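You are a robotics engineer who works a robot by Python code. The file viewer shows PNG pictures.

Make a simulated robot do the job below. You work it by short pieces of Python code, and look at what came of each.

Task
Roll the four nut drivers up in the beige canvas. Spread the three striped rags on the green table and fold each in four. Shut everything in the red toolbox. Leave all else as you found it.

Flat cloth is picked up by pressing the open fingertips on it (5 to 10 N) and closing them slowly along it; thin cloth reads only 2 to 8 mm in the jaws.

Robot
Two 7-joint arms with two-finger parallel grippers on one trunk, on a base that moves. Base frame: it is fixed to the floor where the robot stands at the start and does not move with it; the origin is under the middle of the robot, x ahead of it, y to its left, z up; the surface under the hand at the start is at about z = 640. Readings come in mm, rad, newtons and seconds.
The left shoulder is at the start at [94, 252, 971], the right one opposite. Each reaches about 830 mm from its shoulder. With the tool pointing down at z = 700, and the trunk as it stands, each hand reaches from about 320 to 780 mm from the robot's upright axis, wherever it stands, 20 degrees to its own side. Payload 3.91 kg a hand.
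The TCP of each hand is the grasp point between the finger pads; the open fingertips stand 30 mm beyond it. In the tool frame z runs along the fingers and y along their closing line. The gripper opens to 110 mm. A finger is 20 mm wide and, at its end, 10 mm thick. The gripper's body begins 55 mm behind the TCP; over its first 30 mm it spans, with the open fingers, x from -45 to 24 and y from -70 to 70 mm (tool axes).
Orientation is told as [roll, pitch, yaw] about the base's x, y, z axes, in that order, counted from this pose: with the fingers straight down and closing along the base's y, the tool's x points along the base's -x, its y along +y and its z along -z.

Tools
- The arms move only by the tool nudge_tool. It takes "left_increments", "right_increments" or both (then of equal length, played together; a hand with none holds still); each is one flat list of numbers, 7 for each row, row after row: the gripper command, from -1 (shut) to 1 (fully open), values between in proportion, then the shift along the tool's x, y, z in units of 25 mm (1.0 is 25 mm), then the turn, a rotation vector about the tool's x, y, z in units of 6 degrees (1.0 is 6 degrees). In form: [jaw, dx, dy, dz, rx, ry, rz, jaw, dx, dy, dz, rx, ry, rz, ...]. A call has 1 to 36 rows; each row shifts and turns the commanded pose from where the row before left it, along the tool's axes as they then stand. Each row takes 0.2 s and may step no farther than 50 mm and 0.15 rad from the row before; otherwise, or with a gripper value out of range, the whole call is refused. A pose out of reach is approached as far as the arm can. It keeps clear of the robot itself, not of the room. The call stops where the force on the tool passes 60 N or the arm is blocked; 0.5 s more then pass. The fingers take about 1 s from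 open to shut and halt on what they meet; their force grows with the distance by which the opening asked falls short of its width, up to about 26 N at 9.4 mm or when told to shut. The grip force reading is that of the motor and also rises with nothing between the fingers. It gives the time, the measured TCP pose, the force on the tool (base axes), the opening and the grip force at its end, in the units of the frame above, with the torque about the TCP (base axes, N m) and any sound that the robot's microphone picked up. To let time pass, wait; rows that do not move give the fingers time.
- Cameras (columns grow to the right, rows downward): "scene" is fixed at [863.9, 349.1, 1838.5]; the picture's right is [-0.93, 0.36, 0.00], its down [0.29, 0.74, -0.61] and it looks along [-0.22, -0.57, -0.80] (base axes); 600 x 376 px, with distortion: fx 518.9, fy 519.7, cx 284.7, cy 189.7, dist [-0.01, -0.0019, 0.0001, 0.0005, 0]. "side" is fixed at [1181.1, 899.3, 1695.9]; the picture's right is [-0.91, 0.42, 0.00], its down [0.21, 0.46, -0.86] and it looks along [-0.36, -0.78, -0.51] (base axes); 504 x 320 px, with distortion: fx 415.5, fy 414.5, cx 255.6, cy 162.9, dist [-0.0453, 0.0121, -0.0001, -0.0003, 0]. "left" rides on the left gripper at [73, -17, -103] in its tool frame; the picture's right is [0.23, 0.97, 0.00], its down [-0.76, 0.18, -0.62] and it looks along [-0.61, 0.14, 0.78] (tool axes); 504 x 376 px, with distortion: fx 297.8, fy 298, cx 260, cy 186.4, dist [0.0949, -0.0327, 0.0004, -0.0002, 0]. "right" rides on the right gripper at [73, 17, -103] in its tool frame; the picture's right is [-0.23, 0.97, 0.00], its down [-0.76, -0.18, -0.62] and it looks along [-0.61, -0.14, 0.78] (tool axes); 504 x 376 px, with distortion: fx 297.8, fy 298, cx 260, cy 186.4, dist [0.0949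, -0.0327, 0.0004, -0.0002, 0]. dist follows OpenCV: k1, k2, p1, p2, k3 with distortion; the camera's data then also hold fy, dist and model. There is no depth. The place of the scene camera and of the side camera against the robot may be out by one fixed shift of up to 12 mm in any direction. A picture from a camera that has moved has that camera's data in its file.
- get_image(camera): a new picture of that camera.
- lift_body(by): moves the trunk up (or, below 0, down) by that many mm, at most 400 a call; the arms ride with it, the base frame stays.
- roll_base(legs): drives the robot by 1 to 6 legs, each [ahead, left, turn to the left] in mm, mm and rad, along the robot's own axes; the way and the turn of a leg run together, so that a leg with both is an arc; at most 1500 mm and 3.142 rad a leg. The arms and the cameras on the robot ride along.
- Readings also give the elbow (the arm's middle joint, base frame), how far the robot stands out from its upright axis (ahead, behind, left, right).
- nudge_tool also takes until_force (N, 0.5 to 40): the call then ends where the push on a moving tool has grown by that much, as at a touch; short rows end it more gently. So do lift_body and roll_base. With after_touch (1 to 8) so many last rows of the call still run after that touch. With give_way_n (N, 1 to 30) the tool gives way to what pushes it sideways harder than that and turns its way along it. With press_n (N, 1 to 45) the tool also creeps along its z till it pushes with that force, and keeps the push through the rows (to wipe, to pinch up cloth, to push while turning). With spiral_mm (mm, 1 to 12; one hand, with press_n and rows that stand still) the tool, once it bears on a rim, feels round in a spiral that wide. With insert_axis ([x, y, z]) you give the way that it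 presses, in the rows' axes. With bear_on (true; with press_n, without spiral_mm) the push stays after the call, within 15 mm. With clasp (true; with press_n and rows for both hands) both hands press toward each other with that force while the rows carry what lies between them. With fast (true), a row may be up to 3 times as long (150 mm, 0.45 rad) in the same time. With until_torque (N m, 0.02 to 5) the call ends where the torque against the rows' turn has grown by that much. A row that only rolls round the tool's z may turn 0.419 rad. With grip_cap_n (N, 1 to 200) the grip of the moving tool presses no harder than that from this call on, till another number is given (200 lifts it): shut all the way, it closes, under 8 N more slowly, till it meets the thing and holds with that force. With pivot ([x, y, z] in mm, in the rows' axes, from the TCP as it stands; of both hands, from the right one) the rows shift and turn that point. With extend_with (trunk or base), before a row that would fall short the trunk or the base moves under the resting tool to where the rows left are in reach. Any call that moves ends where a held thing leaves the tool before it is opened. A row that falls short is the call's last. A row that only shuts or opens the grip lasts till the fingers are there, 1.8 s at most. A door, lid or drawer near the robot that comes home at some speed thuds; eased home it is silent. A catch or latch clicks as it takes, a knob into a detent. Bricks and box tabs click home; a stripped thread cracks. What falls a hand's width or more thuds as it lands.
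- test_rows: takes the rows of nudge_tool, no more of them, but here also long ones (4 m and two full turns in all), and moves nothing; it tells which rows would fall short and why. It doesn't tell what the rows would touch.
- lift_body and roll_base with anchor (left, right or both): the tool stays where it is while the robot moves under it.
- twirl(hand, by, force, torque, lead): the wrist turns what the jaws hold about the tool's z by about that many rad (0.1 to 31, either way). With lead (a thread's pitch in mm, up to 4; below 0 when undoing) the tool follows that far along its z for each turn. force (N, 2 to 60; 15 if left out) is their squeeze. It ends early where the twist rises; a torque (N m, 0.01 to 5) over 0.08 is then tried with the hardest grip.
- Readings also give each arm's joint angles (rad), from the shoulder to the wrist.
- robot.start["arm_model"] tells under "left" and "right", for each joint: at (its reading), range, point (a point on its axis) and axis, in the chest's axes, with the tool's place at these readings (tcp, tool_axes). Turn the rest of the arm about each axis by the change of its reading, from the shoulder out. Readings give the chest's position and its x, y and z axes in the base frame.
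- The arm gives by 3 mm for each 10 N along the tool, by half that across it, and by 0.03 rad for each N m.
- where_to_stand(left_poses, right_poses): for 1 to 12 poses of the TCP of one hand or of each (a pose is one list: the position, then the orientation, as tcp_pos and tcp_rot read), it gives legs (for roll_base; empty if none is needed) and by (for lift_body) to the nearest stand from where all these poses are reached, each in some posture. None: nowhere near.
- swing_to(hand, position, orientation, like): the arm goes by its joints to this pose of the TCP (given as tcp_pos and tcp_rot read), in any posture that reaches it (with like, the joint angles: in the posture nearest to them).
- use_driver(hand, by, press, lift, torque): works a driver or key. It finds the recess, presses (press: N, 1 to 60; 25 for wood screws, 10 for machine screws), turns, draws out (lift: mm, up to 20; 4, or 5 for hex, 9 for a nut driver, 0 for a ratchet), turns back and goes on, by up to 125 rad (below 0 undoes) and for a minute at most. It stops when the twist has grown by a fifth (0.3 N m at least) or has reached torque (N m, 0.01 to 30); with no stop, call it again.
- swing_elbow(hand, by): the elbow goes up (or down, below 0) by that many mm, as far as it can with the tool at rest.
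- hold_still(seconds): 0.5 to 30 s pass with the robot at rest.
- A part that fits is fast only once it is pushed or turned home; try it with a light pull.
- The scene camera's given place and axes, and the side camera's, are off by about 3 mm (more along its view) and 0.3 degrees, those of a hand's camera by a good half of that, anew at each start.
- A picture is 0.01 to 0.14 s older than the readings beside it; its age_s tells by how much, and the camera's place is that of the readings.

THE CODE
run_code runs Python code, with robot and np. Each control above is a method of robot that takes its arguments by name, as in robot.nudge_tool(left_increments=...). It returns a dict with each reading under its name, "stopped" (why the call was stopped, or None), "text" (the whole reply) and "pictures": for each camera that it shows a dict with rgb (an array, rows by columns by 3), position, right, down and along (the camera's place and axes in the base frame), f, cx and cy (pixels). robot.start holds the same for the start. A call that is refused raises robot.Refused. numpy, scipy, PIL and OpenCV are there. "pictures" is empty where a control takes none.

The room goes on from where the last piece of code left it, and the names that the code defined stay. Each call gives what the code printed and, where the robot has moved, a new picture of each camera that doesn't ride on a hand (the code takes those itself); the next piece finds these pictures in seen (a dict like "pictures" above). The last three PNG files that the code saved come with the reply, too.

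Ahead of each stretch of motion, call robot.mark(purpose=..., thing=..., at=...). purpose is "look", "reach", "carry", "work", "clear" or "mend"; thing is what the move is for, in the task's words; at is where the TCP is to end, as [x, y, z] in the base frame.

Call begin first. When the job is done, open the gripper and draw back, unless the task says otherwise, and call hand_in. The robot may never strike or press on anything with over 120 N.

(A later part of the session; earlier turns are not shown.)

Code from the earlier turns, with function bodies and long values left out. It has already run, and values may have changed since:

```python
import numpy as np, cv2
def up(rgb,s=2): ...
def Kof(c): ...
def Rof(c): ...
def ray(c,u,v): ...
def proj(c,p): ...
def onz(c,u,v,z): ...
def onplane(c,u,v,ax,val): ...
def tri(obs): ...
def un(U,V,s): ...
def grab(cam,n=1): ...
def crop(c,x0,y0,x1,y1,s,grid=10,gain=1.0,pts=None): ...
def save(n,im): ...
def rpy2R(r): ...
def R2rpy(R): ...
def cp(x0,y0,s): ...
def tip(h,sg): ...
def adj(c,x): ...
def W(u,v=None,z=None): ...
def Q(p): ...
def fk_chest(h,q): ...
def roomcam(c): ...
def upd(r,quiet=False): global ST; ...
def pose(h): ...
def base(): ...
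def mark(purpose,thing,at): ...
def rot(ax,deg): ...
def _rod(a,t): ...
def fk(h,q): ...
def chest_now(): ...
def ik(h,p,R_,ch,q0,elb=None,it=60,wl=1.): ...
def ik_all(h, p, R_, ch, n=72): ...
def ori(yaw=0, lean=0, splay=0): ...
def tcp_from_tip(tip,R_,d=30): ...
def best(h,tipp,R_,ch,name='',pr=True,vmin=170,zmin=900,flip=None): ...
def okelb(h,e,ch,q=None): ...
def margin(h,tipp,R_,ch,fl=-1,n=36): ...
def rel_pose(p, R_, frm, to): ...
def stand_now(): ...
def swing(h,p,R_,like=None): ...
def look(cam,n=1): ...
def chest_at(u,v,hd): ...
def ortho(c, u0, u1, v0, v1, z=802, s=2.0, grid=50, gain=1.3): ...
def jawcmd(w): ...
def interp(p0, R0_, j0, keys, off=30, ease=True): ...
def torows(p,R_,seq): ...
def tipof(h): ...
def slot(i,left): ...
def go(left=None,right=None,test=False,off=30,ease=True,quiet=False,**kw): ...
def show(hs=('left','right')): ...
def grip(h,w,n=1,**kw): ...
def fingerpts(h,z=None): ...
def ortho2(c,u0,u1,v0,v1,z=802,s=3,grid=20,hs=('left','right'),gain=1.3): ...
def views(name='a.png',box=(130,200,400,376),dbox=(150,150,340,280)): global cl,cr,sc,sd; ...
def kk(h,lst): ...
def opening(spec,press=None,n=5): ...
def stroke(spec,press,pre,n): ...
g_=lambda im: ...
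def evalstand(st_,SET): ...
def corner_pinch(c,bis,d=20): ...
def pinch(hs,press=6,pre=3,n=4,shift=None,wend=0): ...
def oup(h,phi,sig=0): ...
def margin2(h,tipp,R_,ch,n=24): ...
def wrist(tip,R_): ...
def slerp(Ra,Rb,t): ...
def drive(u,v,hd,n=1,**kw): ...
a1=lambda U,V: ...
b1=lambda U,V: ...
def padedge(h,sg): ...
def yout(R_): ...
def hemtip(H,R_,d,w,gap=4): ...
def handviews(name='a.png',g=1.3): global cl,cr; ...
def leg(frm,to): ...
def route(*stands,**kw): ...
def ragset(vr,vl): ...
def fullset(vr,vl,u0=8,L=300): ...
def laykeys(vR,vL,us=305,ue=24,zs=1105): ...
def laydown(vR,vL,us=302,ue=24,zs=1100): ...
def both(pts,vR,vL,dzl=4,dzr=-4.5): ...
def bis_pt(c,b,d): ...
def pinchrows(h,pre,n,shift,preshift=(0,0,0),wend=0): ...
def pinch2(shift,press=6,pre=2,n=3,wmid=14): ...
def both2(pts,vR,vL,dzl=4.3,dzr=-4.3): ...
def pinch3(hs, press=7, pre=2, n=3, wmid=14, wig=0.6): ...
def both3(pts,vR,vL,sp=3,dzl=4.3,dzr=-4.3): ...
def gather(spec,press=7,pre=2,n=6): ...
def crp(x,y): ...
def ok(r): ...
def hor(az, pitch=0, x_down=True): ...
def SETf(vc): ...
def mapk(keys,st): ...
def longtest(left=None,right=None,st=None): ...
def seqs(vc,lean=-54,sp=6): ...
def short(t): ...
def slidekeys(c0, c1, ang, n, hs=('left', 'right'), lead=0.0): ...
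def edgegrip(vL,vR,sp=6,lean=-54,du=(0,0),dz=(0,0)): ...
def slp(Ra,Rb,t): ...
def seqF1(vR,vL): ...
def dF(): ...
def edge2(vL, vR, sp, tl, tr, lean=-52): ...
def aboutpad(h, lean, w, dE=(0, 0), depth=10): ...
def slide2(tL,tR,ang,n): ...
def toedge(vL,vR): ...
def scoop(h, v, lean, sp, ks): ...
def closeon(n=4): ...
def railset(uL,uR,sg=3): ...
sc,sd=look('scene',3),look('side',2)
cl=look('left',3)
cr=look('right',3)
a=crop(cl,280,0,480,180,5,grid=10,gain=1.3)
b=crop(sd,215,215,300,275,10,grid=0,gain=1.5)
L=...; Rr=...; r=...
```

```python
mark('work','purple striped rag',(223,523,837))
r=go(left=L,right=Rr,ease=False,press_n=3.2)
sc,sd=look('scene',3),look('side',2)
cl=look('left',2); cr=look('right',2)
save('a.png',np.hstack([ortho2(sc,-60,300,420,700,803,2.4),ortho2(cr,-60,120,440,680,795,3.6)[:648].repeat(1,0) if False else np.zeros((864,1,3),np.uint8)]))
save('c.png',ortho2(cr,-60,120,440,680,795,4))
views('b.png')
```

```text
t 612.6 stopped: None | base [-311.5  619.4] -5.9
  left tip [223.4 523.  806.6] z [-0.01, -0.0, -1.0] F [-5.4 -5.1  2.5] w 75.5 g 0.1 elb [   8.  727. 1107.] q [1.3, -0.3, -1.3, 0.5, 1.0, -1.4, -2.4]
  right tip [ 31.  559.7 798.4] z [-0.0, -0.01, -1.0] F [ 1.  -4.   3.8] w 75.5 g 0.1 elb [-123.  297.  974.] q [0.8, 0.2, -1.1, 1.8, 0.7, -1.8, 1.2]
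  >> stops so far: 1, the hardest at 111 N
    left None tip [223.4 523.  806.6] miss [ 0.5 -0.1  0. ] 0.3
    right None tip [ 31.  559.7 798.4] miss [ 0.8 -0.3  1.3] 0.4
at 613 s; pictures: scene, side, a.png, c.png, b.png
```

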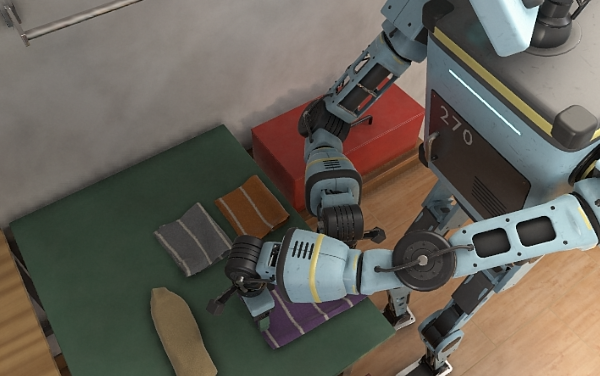

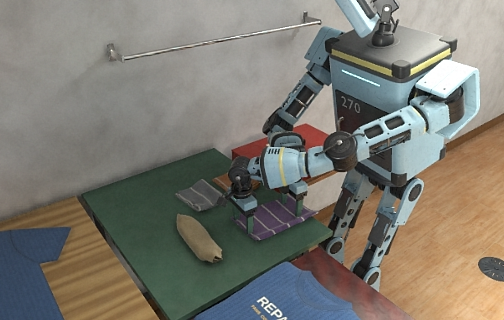

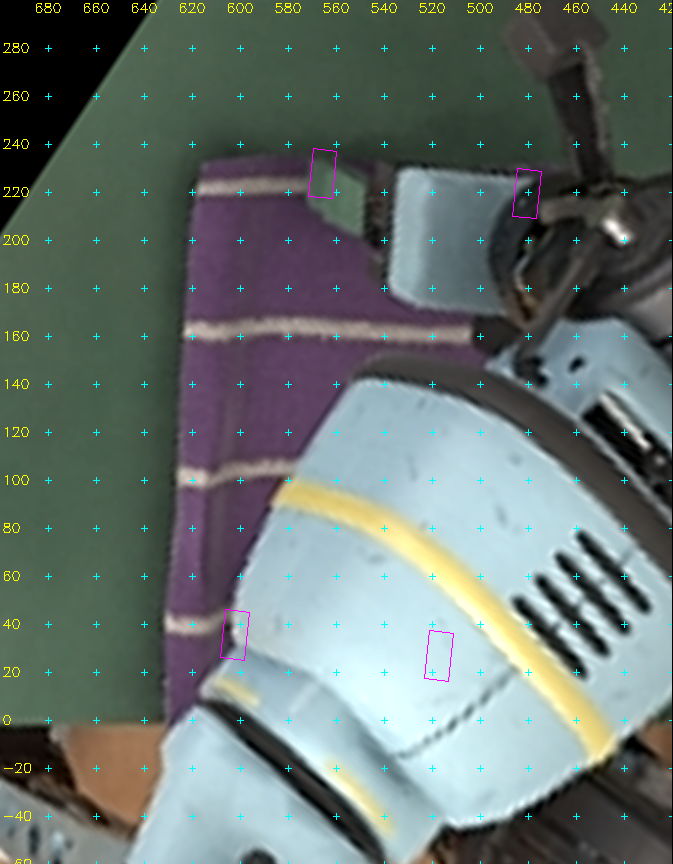

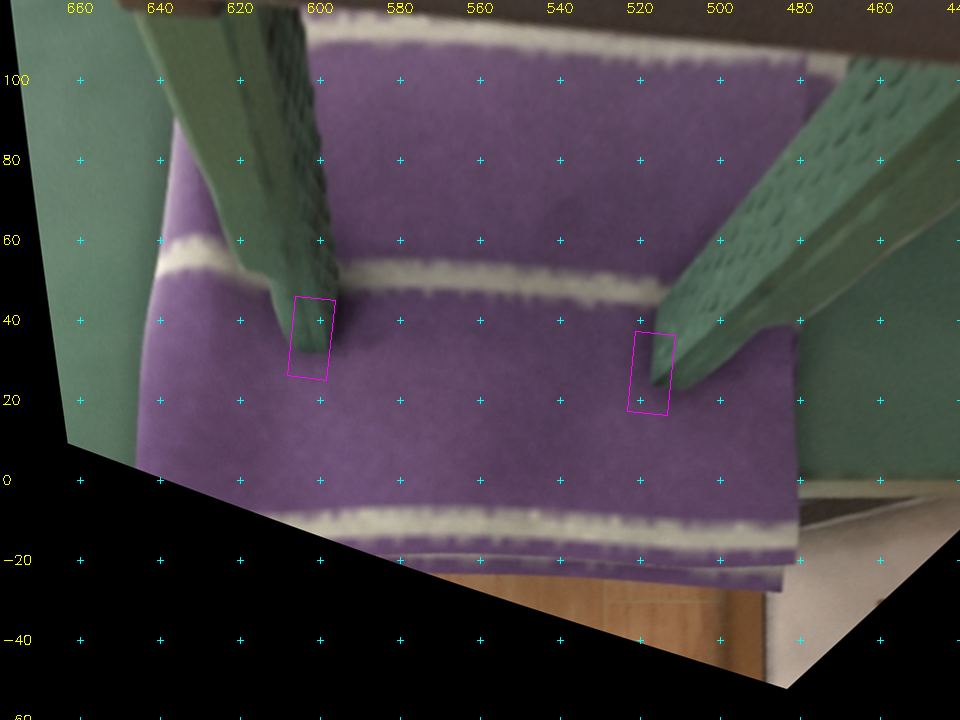

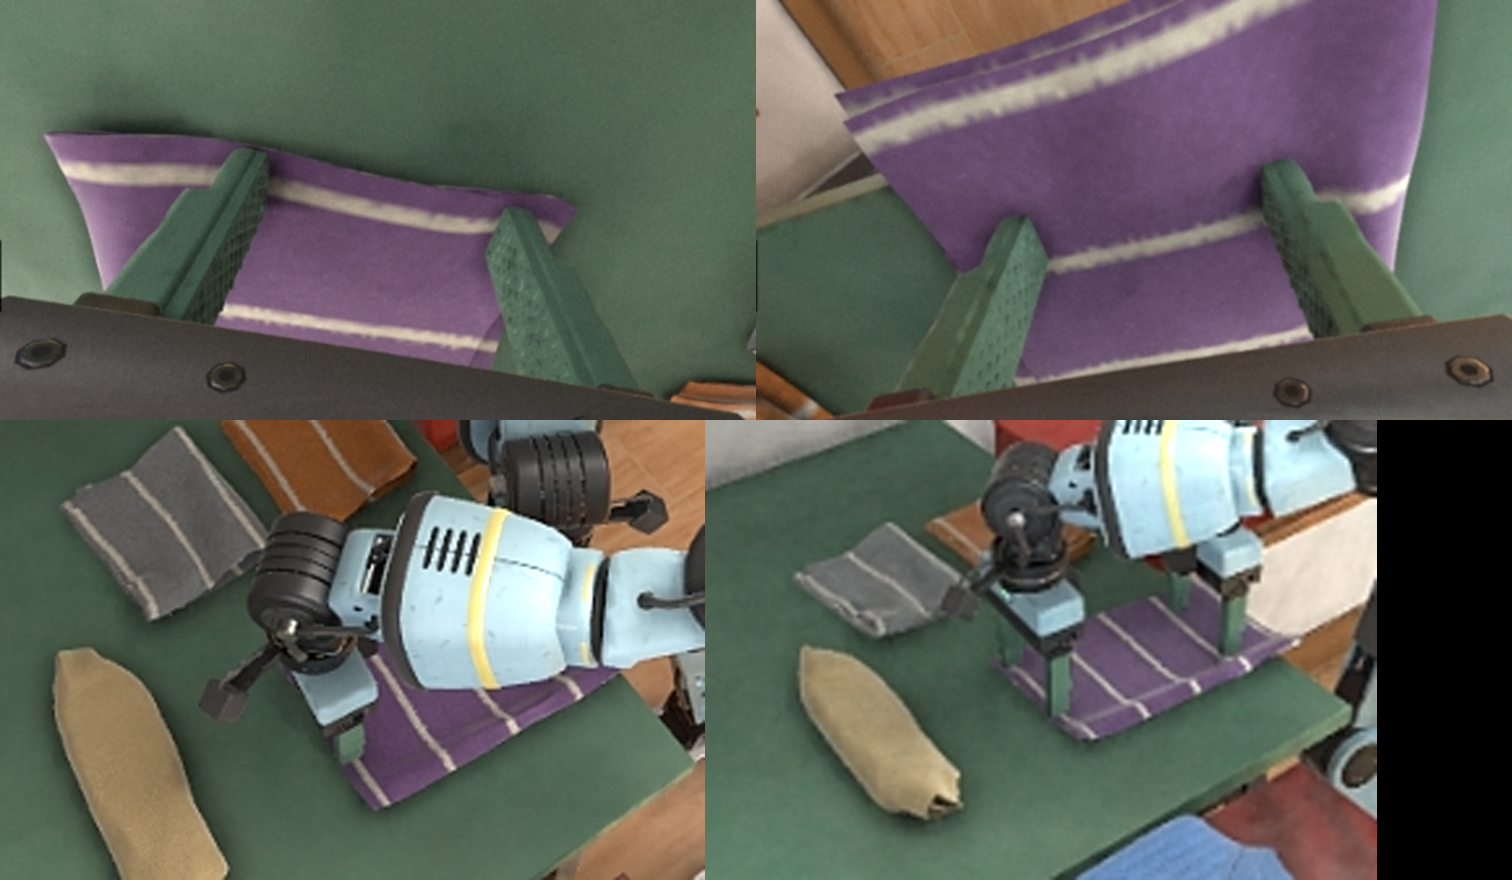

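```python
vL,vR=616,499
L,Rr=toedge(vL,vR)
L[1]=(7,(110,vL-8,870),ori(-135,-14,3),60); Rr[1]=(7,)+Rr[1][1:]
L,Rr=L[:4],Rr[:4]
r=go(left=L,right=Rr,test=True)
if ok(r):
    mark('reach','purple striped rag',(-10,vL,820))
    r=go(left=L,right=Rr)
sc,sd=look('scene',3),look('side',2)
save('a.png',ortho2(sc,-60,300,420,700,803,2.6))
views('b.png')
```

```text
17 rows: every row is in reach
t 616.5 stopped: None | base [-311.5  619.4] -5.9
  left tip [-26.1 616.1 819.2] z [0.76, -0.1, -0.64] F [-2.5 -4.6  0.5] w 51.5 g 0.1 elb [-137.  941.  936.] q [0.6, 0.3, -1.6, 2.1, -0.5, -1.7, 0.0]
  right tip [-30.4 498.7 810.1] z [0.77, 0.11, -0.62] F [ 2.1 -2.  -2.1] w 51.5 g 0.0 elb [-136.  182. 1025.] q [1.0, 0.6, -2.1, 2.3, -0.4, -1.6, 0.3]
  >> stops so far: 1, the hardest at 111 N
    left None tip [-26.1 616.1 819.2] miss [ 0.8 -0.1 -0.9] 0.4
    right None tip [-30.4 498.7 810.1] miss [-1.5 -0.5 -2. ] 0.5
at 616 s; pictures: scene, side, a.png, b.png
```

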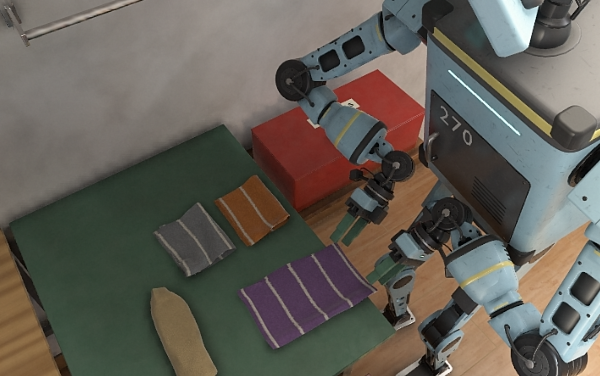

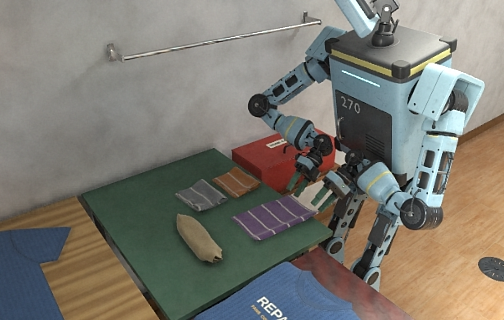

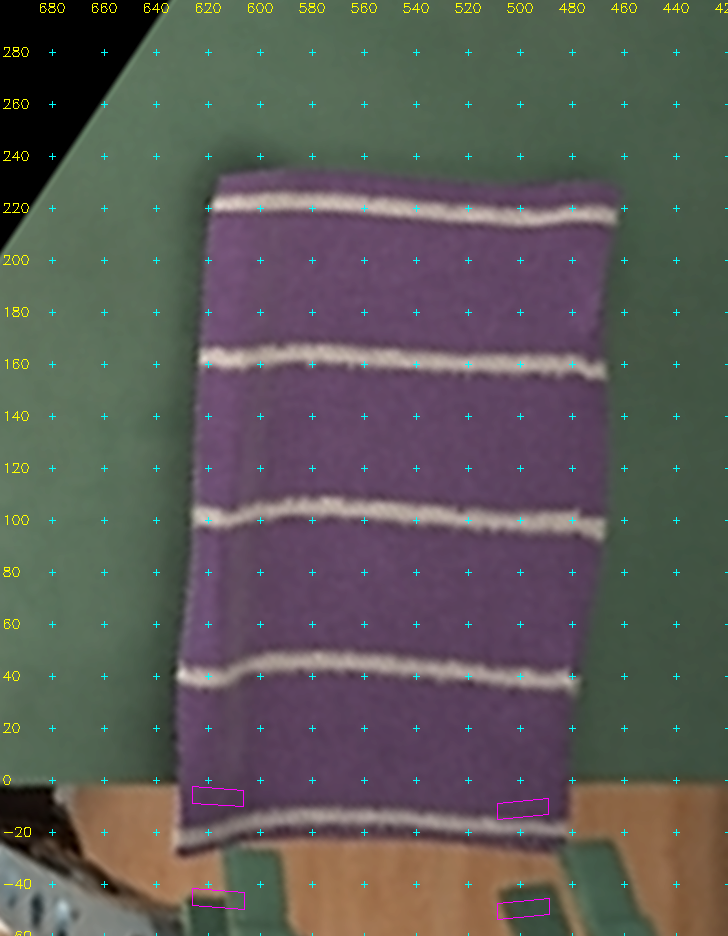

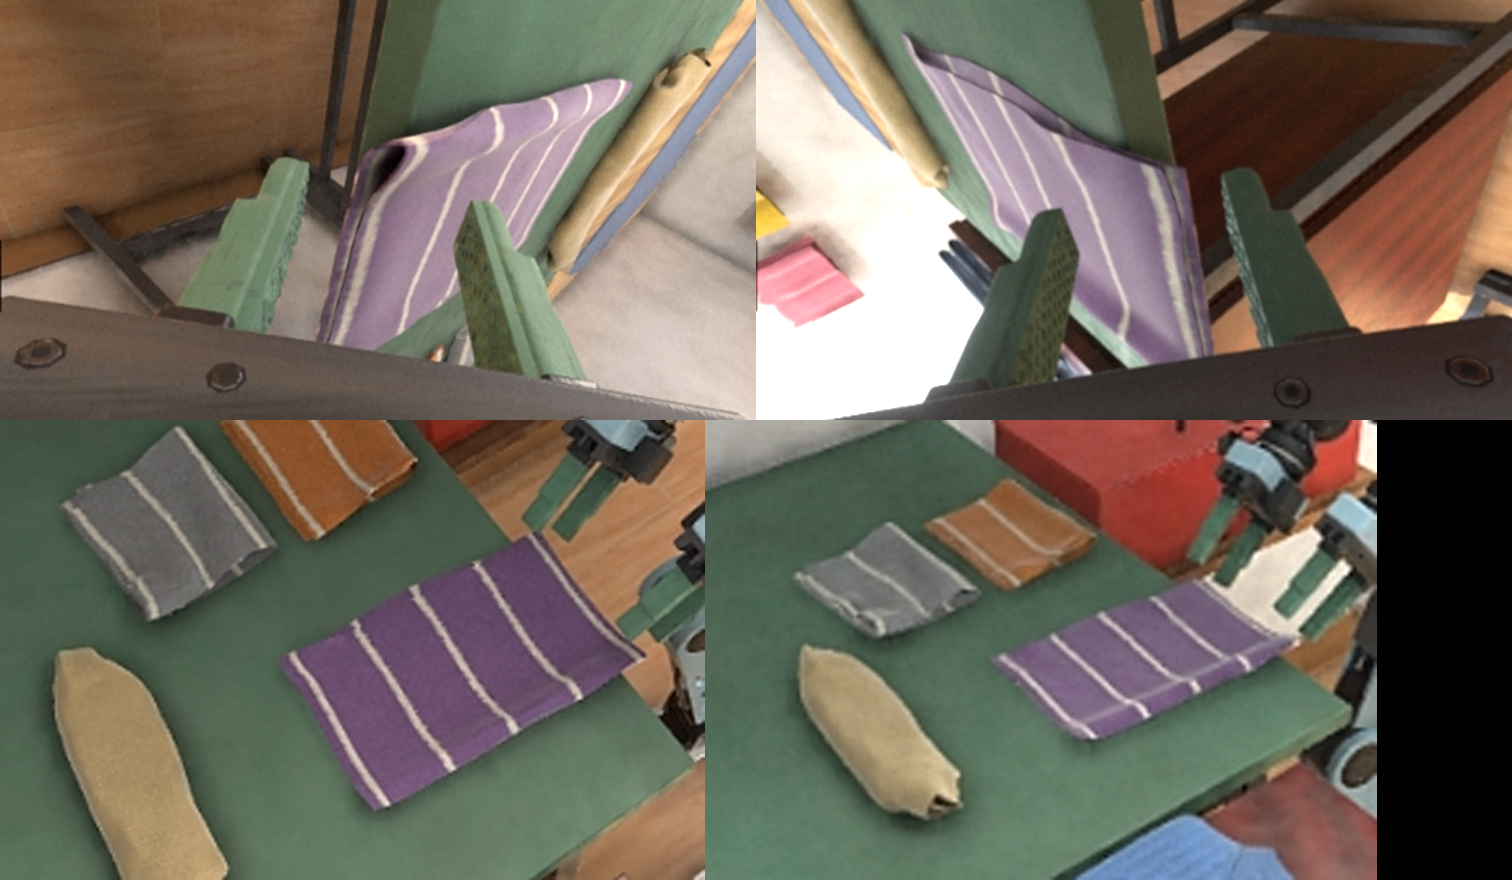

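```python
cl=look('left',3); cr=look('right',3)
# candidate edge lines drawn in both hand pictures
ptsL=np.array([(u,v,z) for u,z in((-24,805),) for v in range(570,640,10)]+[(3,v,805) for v in (640,660,680)])
ptsR=np.array([(u,v,z) for u,z in((-27,796),) for v in range(485,560,10)]+[(0,v,796) for v in (440,460,480)])
save('a.png',np.hstack([crop(cl,170,60,350,250,5,grid=10,gain=1.3,pts=ptsL),crop(cr,170,60,350,250,5,grid=10,gain=1.1,pts=ptsR)]))
save('b.png',np.hstack([crop(sc,310,230,390,310,8,gain=1.4),crop(sd,260,180,340,260,8,gain=1.4)]))
```

```text
at 616 s; pictures: a.png, b.png
```

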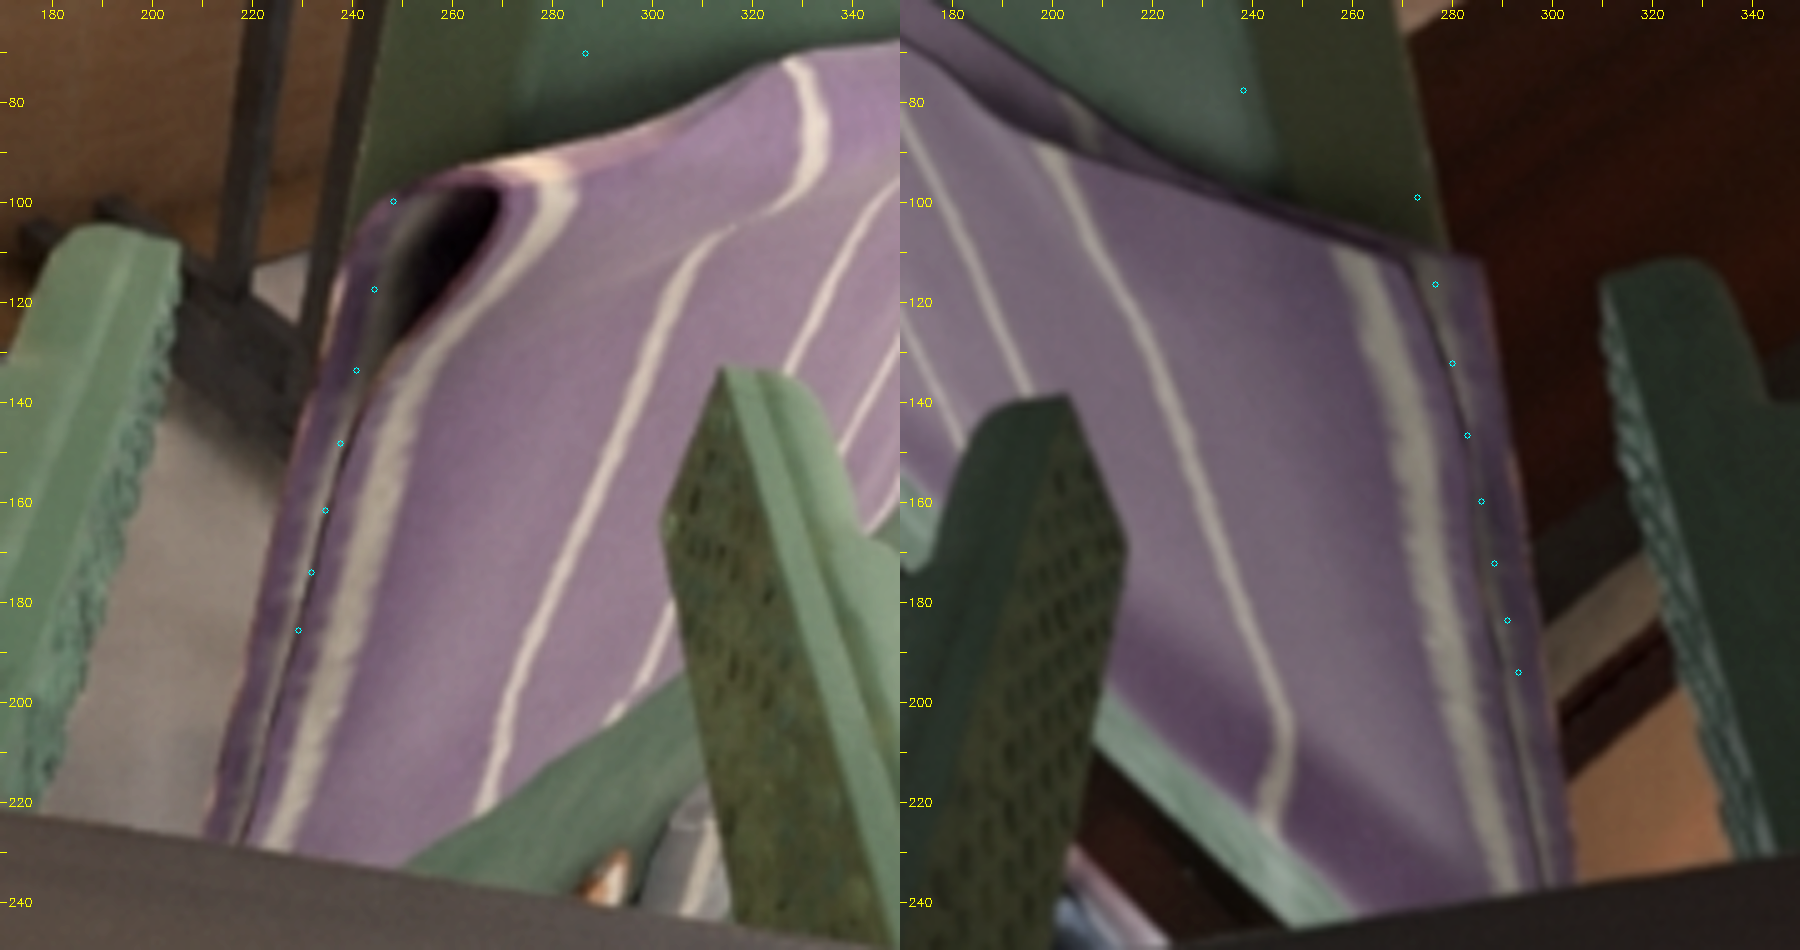

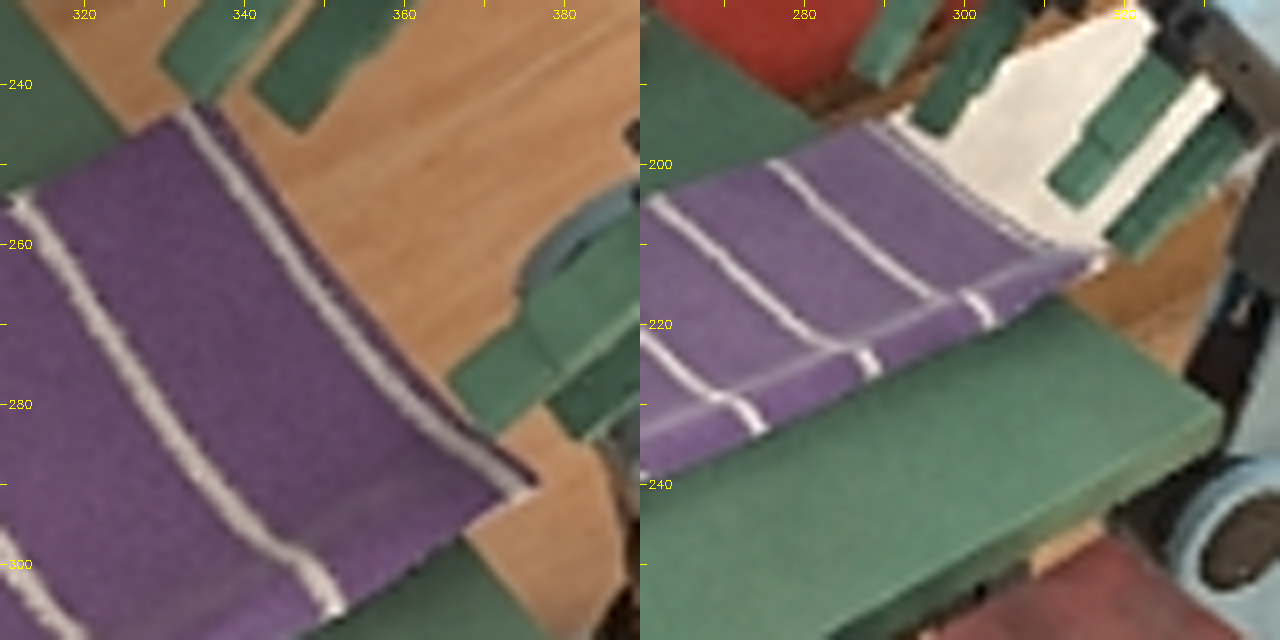

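```python
vL,vR=614,500
L=scoop('left',vL,-52,6,[(1,-34,791,53),(2,-9,778,54),(2,-13,793,44),(2,-8.5,814,28)])
Rr=scoop('right',vR,-54,6,[(1,-36,789,53),(2,-9,775,54),(2,-13.5,789,44),(2,-8.6,811,28)])
r=go(left=L,right=Rr,test=True)
if ok(r):
    mark('reach','purple striped rag',(-24,vL,843))
    r=go(left=L,right=Rr)
handviews('a.png')
```

```text
7 rows: every row is in reach
t 618.4 stopped: None | base [-311.5  619.4] -5.9
  left tip [ -0.3 614.1 824.5] z [0.78, -0.11, -0.61] F [-2.6 -3.9  0.2] w 27.5 g 0.0 elb [-123.  942.  943.] q [0.7, 0.4, -1.6, 2.1, -0.5, -1.7, 0.0]
  right tip [  0.  499.6 813.9] z [0.8, 0.1, -0.59] F [ 2.3 -2.1 -2.3] w 28.0 g 0.0 elb [-127.  185. 1030.] q [1.1, 0.6, -2.0, 2.2, -0.4, -1.5, 0.3]
  >> stops so far: 1, the hardest at 111 N
    left None tip [ -0.3 614.1 824.5] miss [-0.5  0.3 -0.6] 0.3
    right None tip [  0.  499.6 813.9] miss [ 0.5 -0.3 -0.4] 0.4
at 618 s; pictures: scene, side, a.png
```

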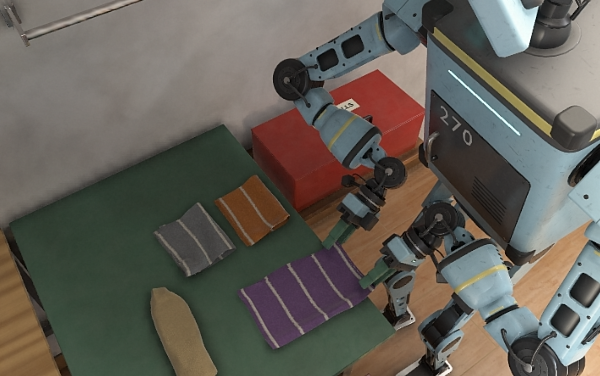

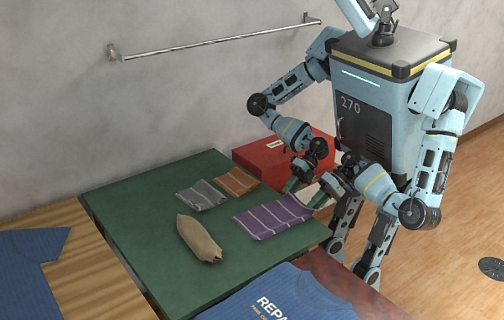

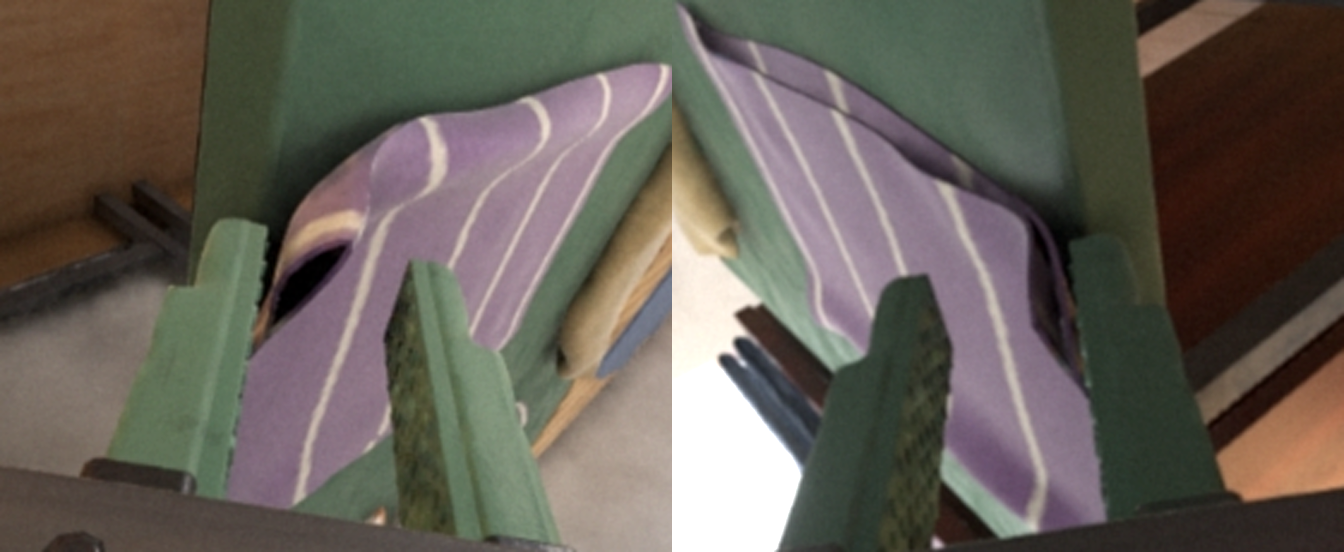

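```python
r=closeon()
handviews('a.png')
save('b.png',np.hstack([crop(cl,210,90,310,210,7,grid=0,gain=1.4),crop(cr,210,90,310,210,7,grid=0,gain=1.4)]))
```

```text
t 619.5 stopped: None | base [-311.5  619.4] -5.9
  left tip [ -7.8 613.8 816.2] z [0.78, -0.11, -0.61] F [-2.8 -4.   0.3] w 2.9 g 17.4 elb [-128.  942.  940.] q [0.6, 0.3, -1.6, 2.1, -0.5, -1.7, 0.0]
  right tip [ -6.7 499.9 804.6] z [0.8, 0.1, -0.59] F [ 2.7 -1.8  0. ] w 3.0 g 24.8 elb [-132.  188. 1024.] q [1.0, 0.6, -2.0, 2.2, -0.4, -1.5, 0.3]
  >> stops so far: 1, the hardest at 111 N
    left None tip [ -7.8 613.8 816.2] miss [-0.3 -0.3  1. ] 0.1
    right None tip [ -6.7 499.9 804.6] miss [0.3 0.2 0.4] 0.2
at 620 s; pictures: scene, side, a.png, b.png
```

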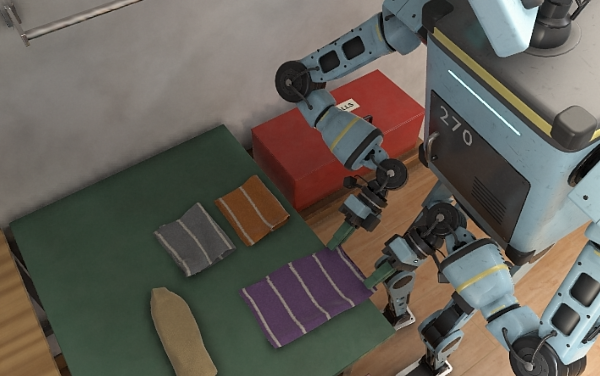

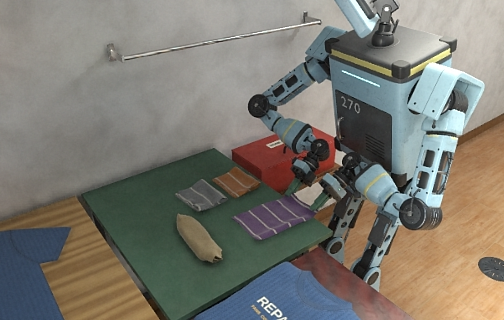

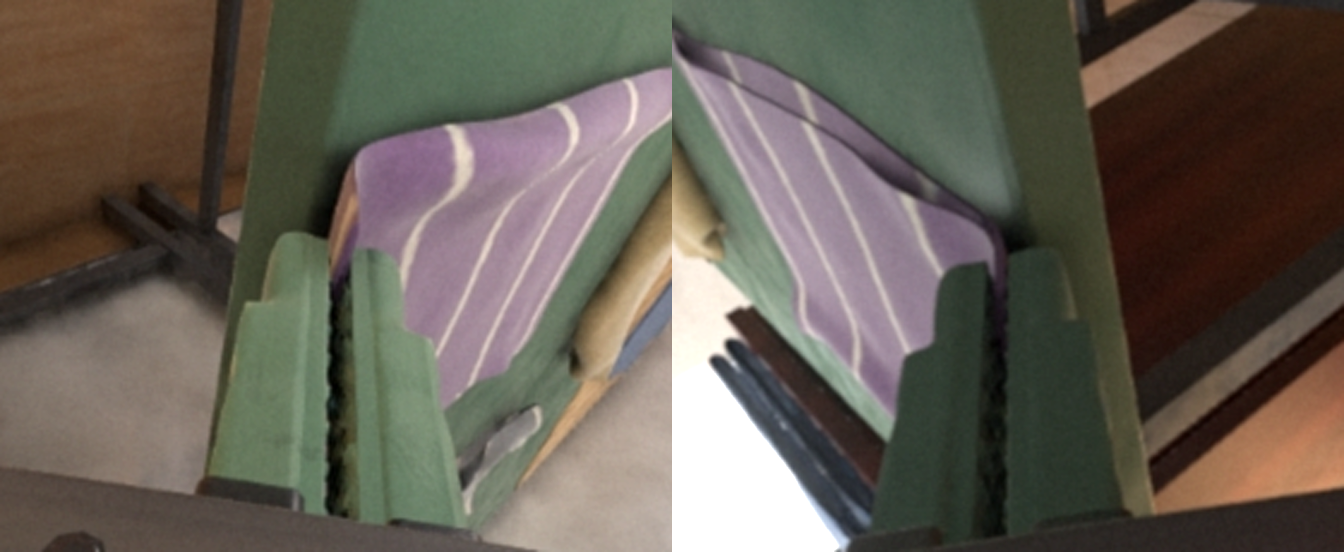

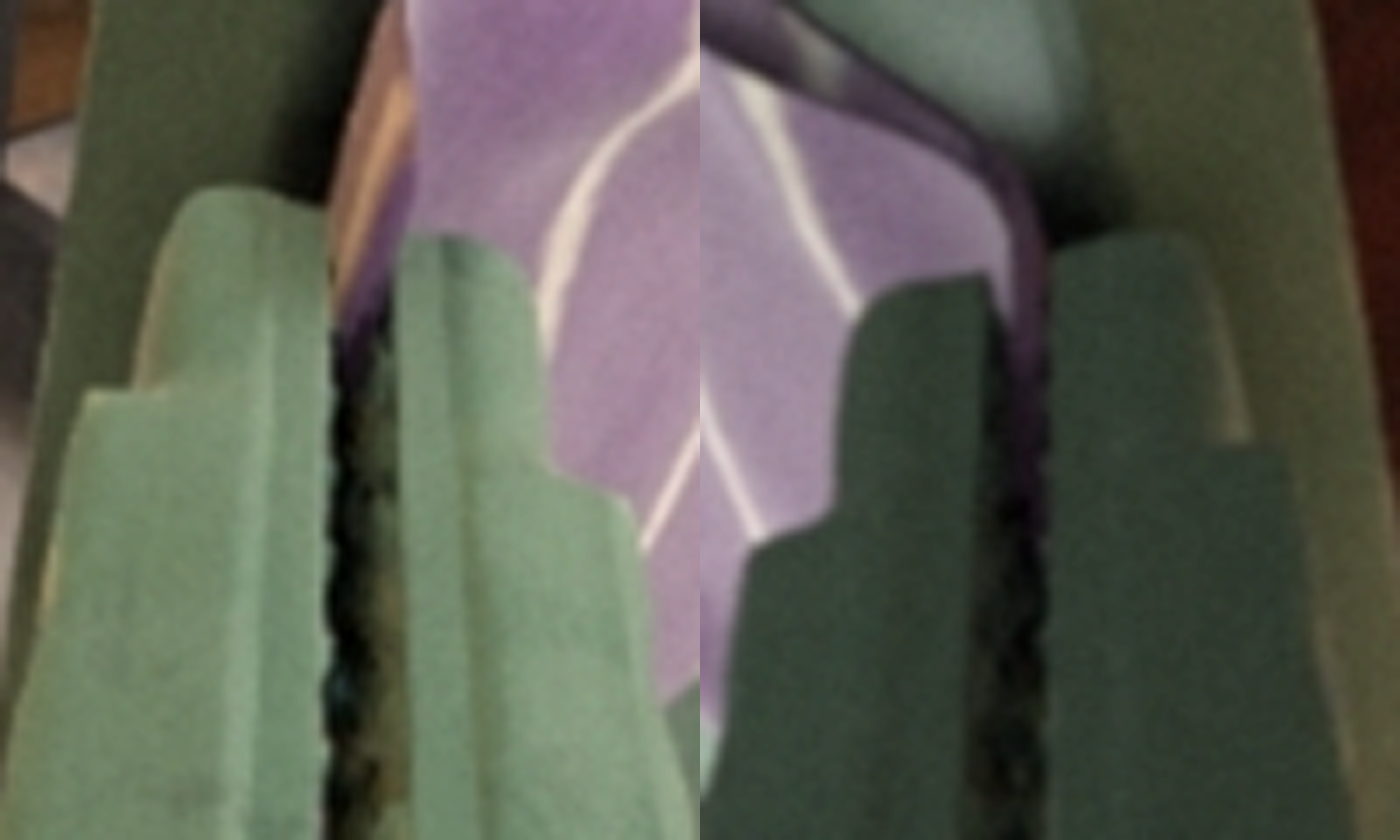

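```python
pts=[(1,2,834,-46),(3,34,872,-32),(4,86,918,-8),(4,154,884,10),(4,200,823,20)]
fs=[0,.15,.45,.8,1]
L=[(n,(u,614-17*f,z),ori(-90-2*f,l,6),None) for (n,u,z,l),f in zip(pts,fs)]
Rr=[(n,(u-4*f,500-19*f,z-8-2*(f==1)),ori(90-2*f,l-2*(f==1),-6),None) for (n,u,z,l),f in zip(pts,fs)]
r=go(left=L,right=Rr,test=True)
if ok(r):
    mark('work','purple striped rag',(210,597,851))
    r=go(left=L,right=Rr)
sc,sd=look('scene',3),look('side',2)
views('b.png')
save('a.png',np.hstack([ortho2(sc,60,290,420,680,803,3.2),ortho2(cl,60,290,540,680,805,3.2),ortho2(cr,60,290,420,560,797,3.2)]))
```

```text
16 rows: every row is in reach
t 623.3 stopped: None | base [-311.5  619.4] -5.9
  left tip [199.7 596.9 821.6] z [-0.34, -0.11, -0.93] F [-3.5 -5.5  0.1] w 2.9 g 17.6 elb [  24.  789. 1090.] q [1.3, -0.1, -1.0, 0.6, 1.1, -1.6, -0.9]
  right tip [195.1 481.3 812.1] z [-0.31, 0.1, -0.95] F [ 2.6 -3.3 -2.6] w 2.9 g 23.7 elb [  -6.  340. 1114.] q [1.4, 0.1, -1.5, 0.7, 1.6, -1.5, -1.1]
  >> stops so far: 1, the hardest at 111 N
    left None tip [199.7 596.9 821.6] miss [-0.2  0.  -1.4] 0.3
    right None tip [195.1 481.3 812.1] miss [-1.   0.5 -0.9] 0.4
at 623 s; pictures: scene, side, b.png, a.png
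```

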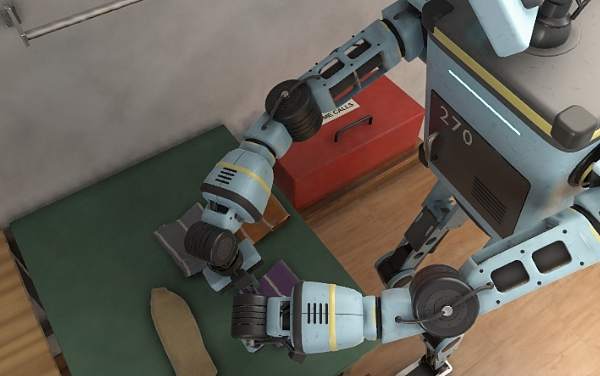

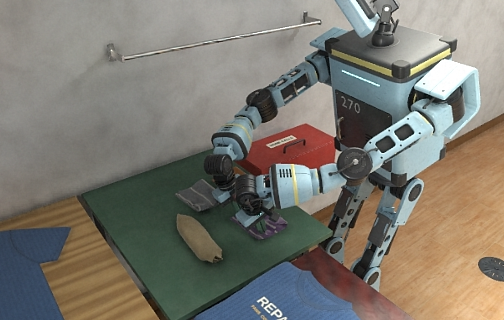

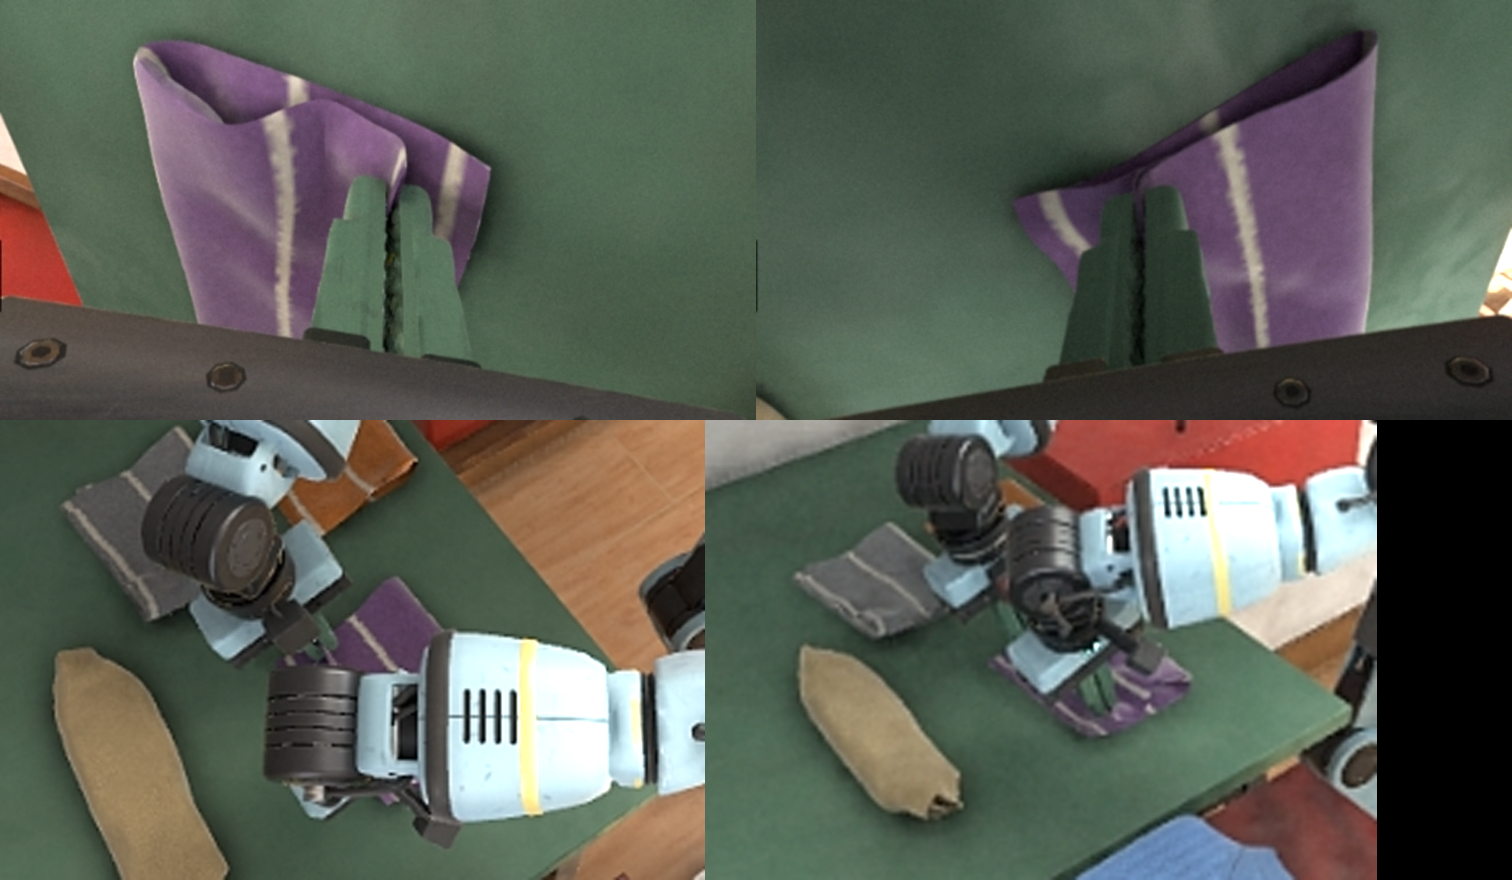

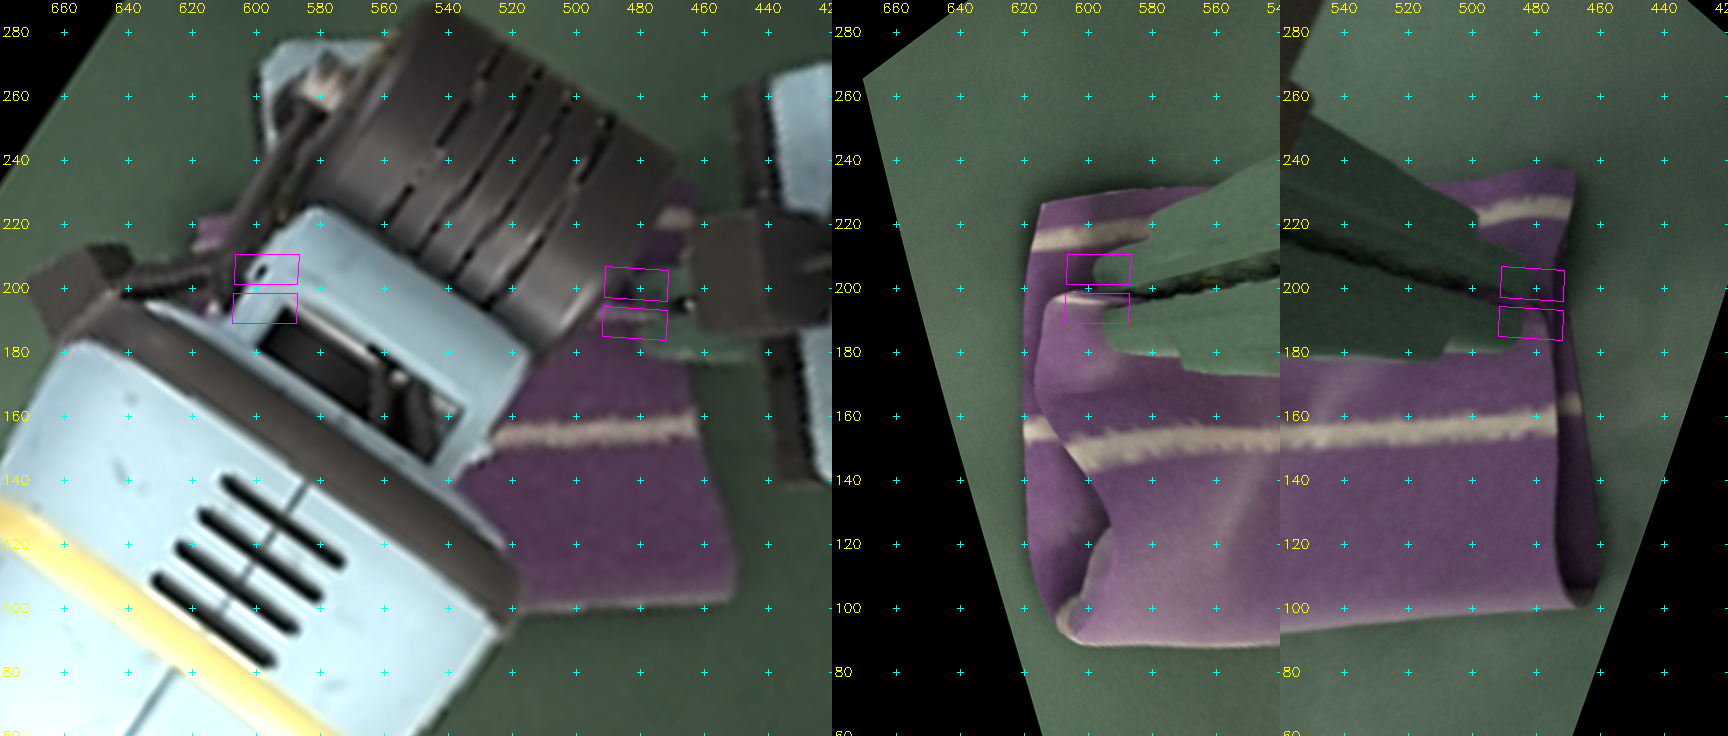

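```python
tl,tr=tipof('left'),tipof('right')
L=[(1,tl+[3,3,-1],None,0),(3,tl+[20,3,0],None,30),(3,tl+[22,3,50],ori(-91,8,4),50)]
Rr=[(1,tr+[6,-1,-1],None,0),(3,tr+[24,-1,0],None,30),(3,tr+[26,-1,52],ori(89,6,-4),50)]
r=go(left=L,right=Rr,test=True)
if ok(r):
    mark('clear','purple striped rag',(226,600,900))
    r=go(left=L,right=Rr)
sc,sd=look('scene',3),look('side',2)
views('b.png')
save('a.png',np.hstack([ortho2(sc,60,290,420,680,803,3.2),ortho2(cl,60,290,540,680,805,3.2),ortho2(cr,60,290,420,560,797,3.2)]))
```

```text
7 rows: left hand would fall short: row 4 (row 4: the arm is stretched; short by 6.0 mm and 0.0 rad; another posture of the arm reaches the last pose; with extend_with the robot looks for a place from which the rows are in reach)
right hand would fall short: row 4 (row 4: the arm is stretched; short by 6.0 mm and 0.0 rad; another posture of the arm reaches the last pose; with extend_with the robot looks for a place from which the rows are in reach)
at 623 s; pictures: scene, side, b.png, a.png
```

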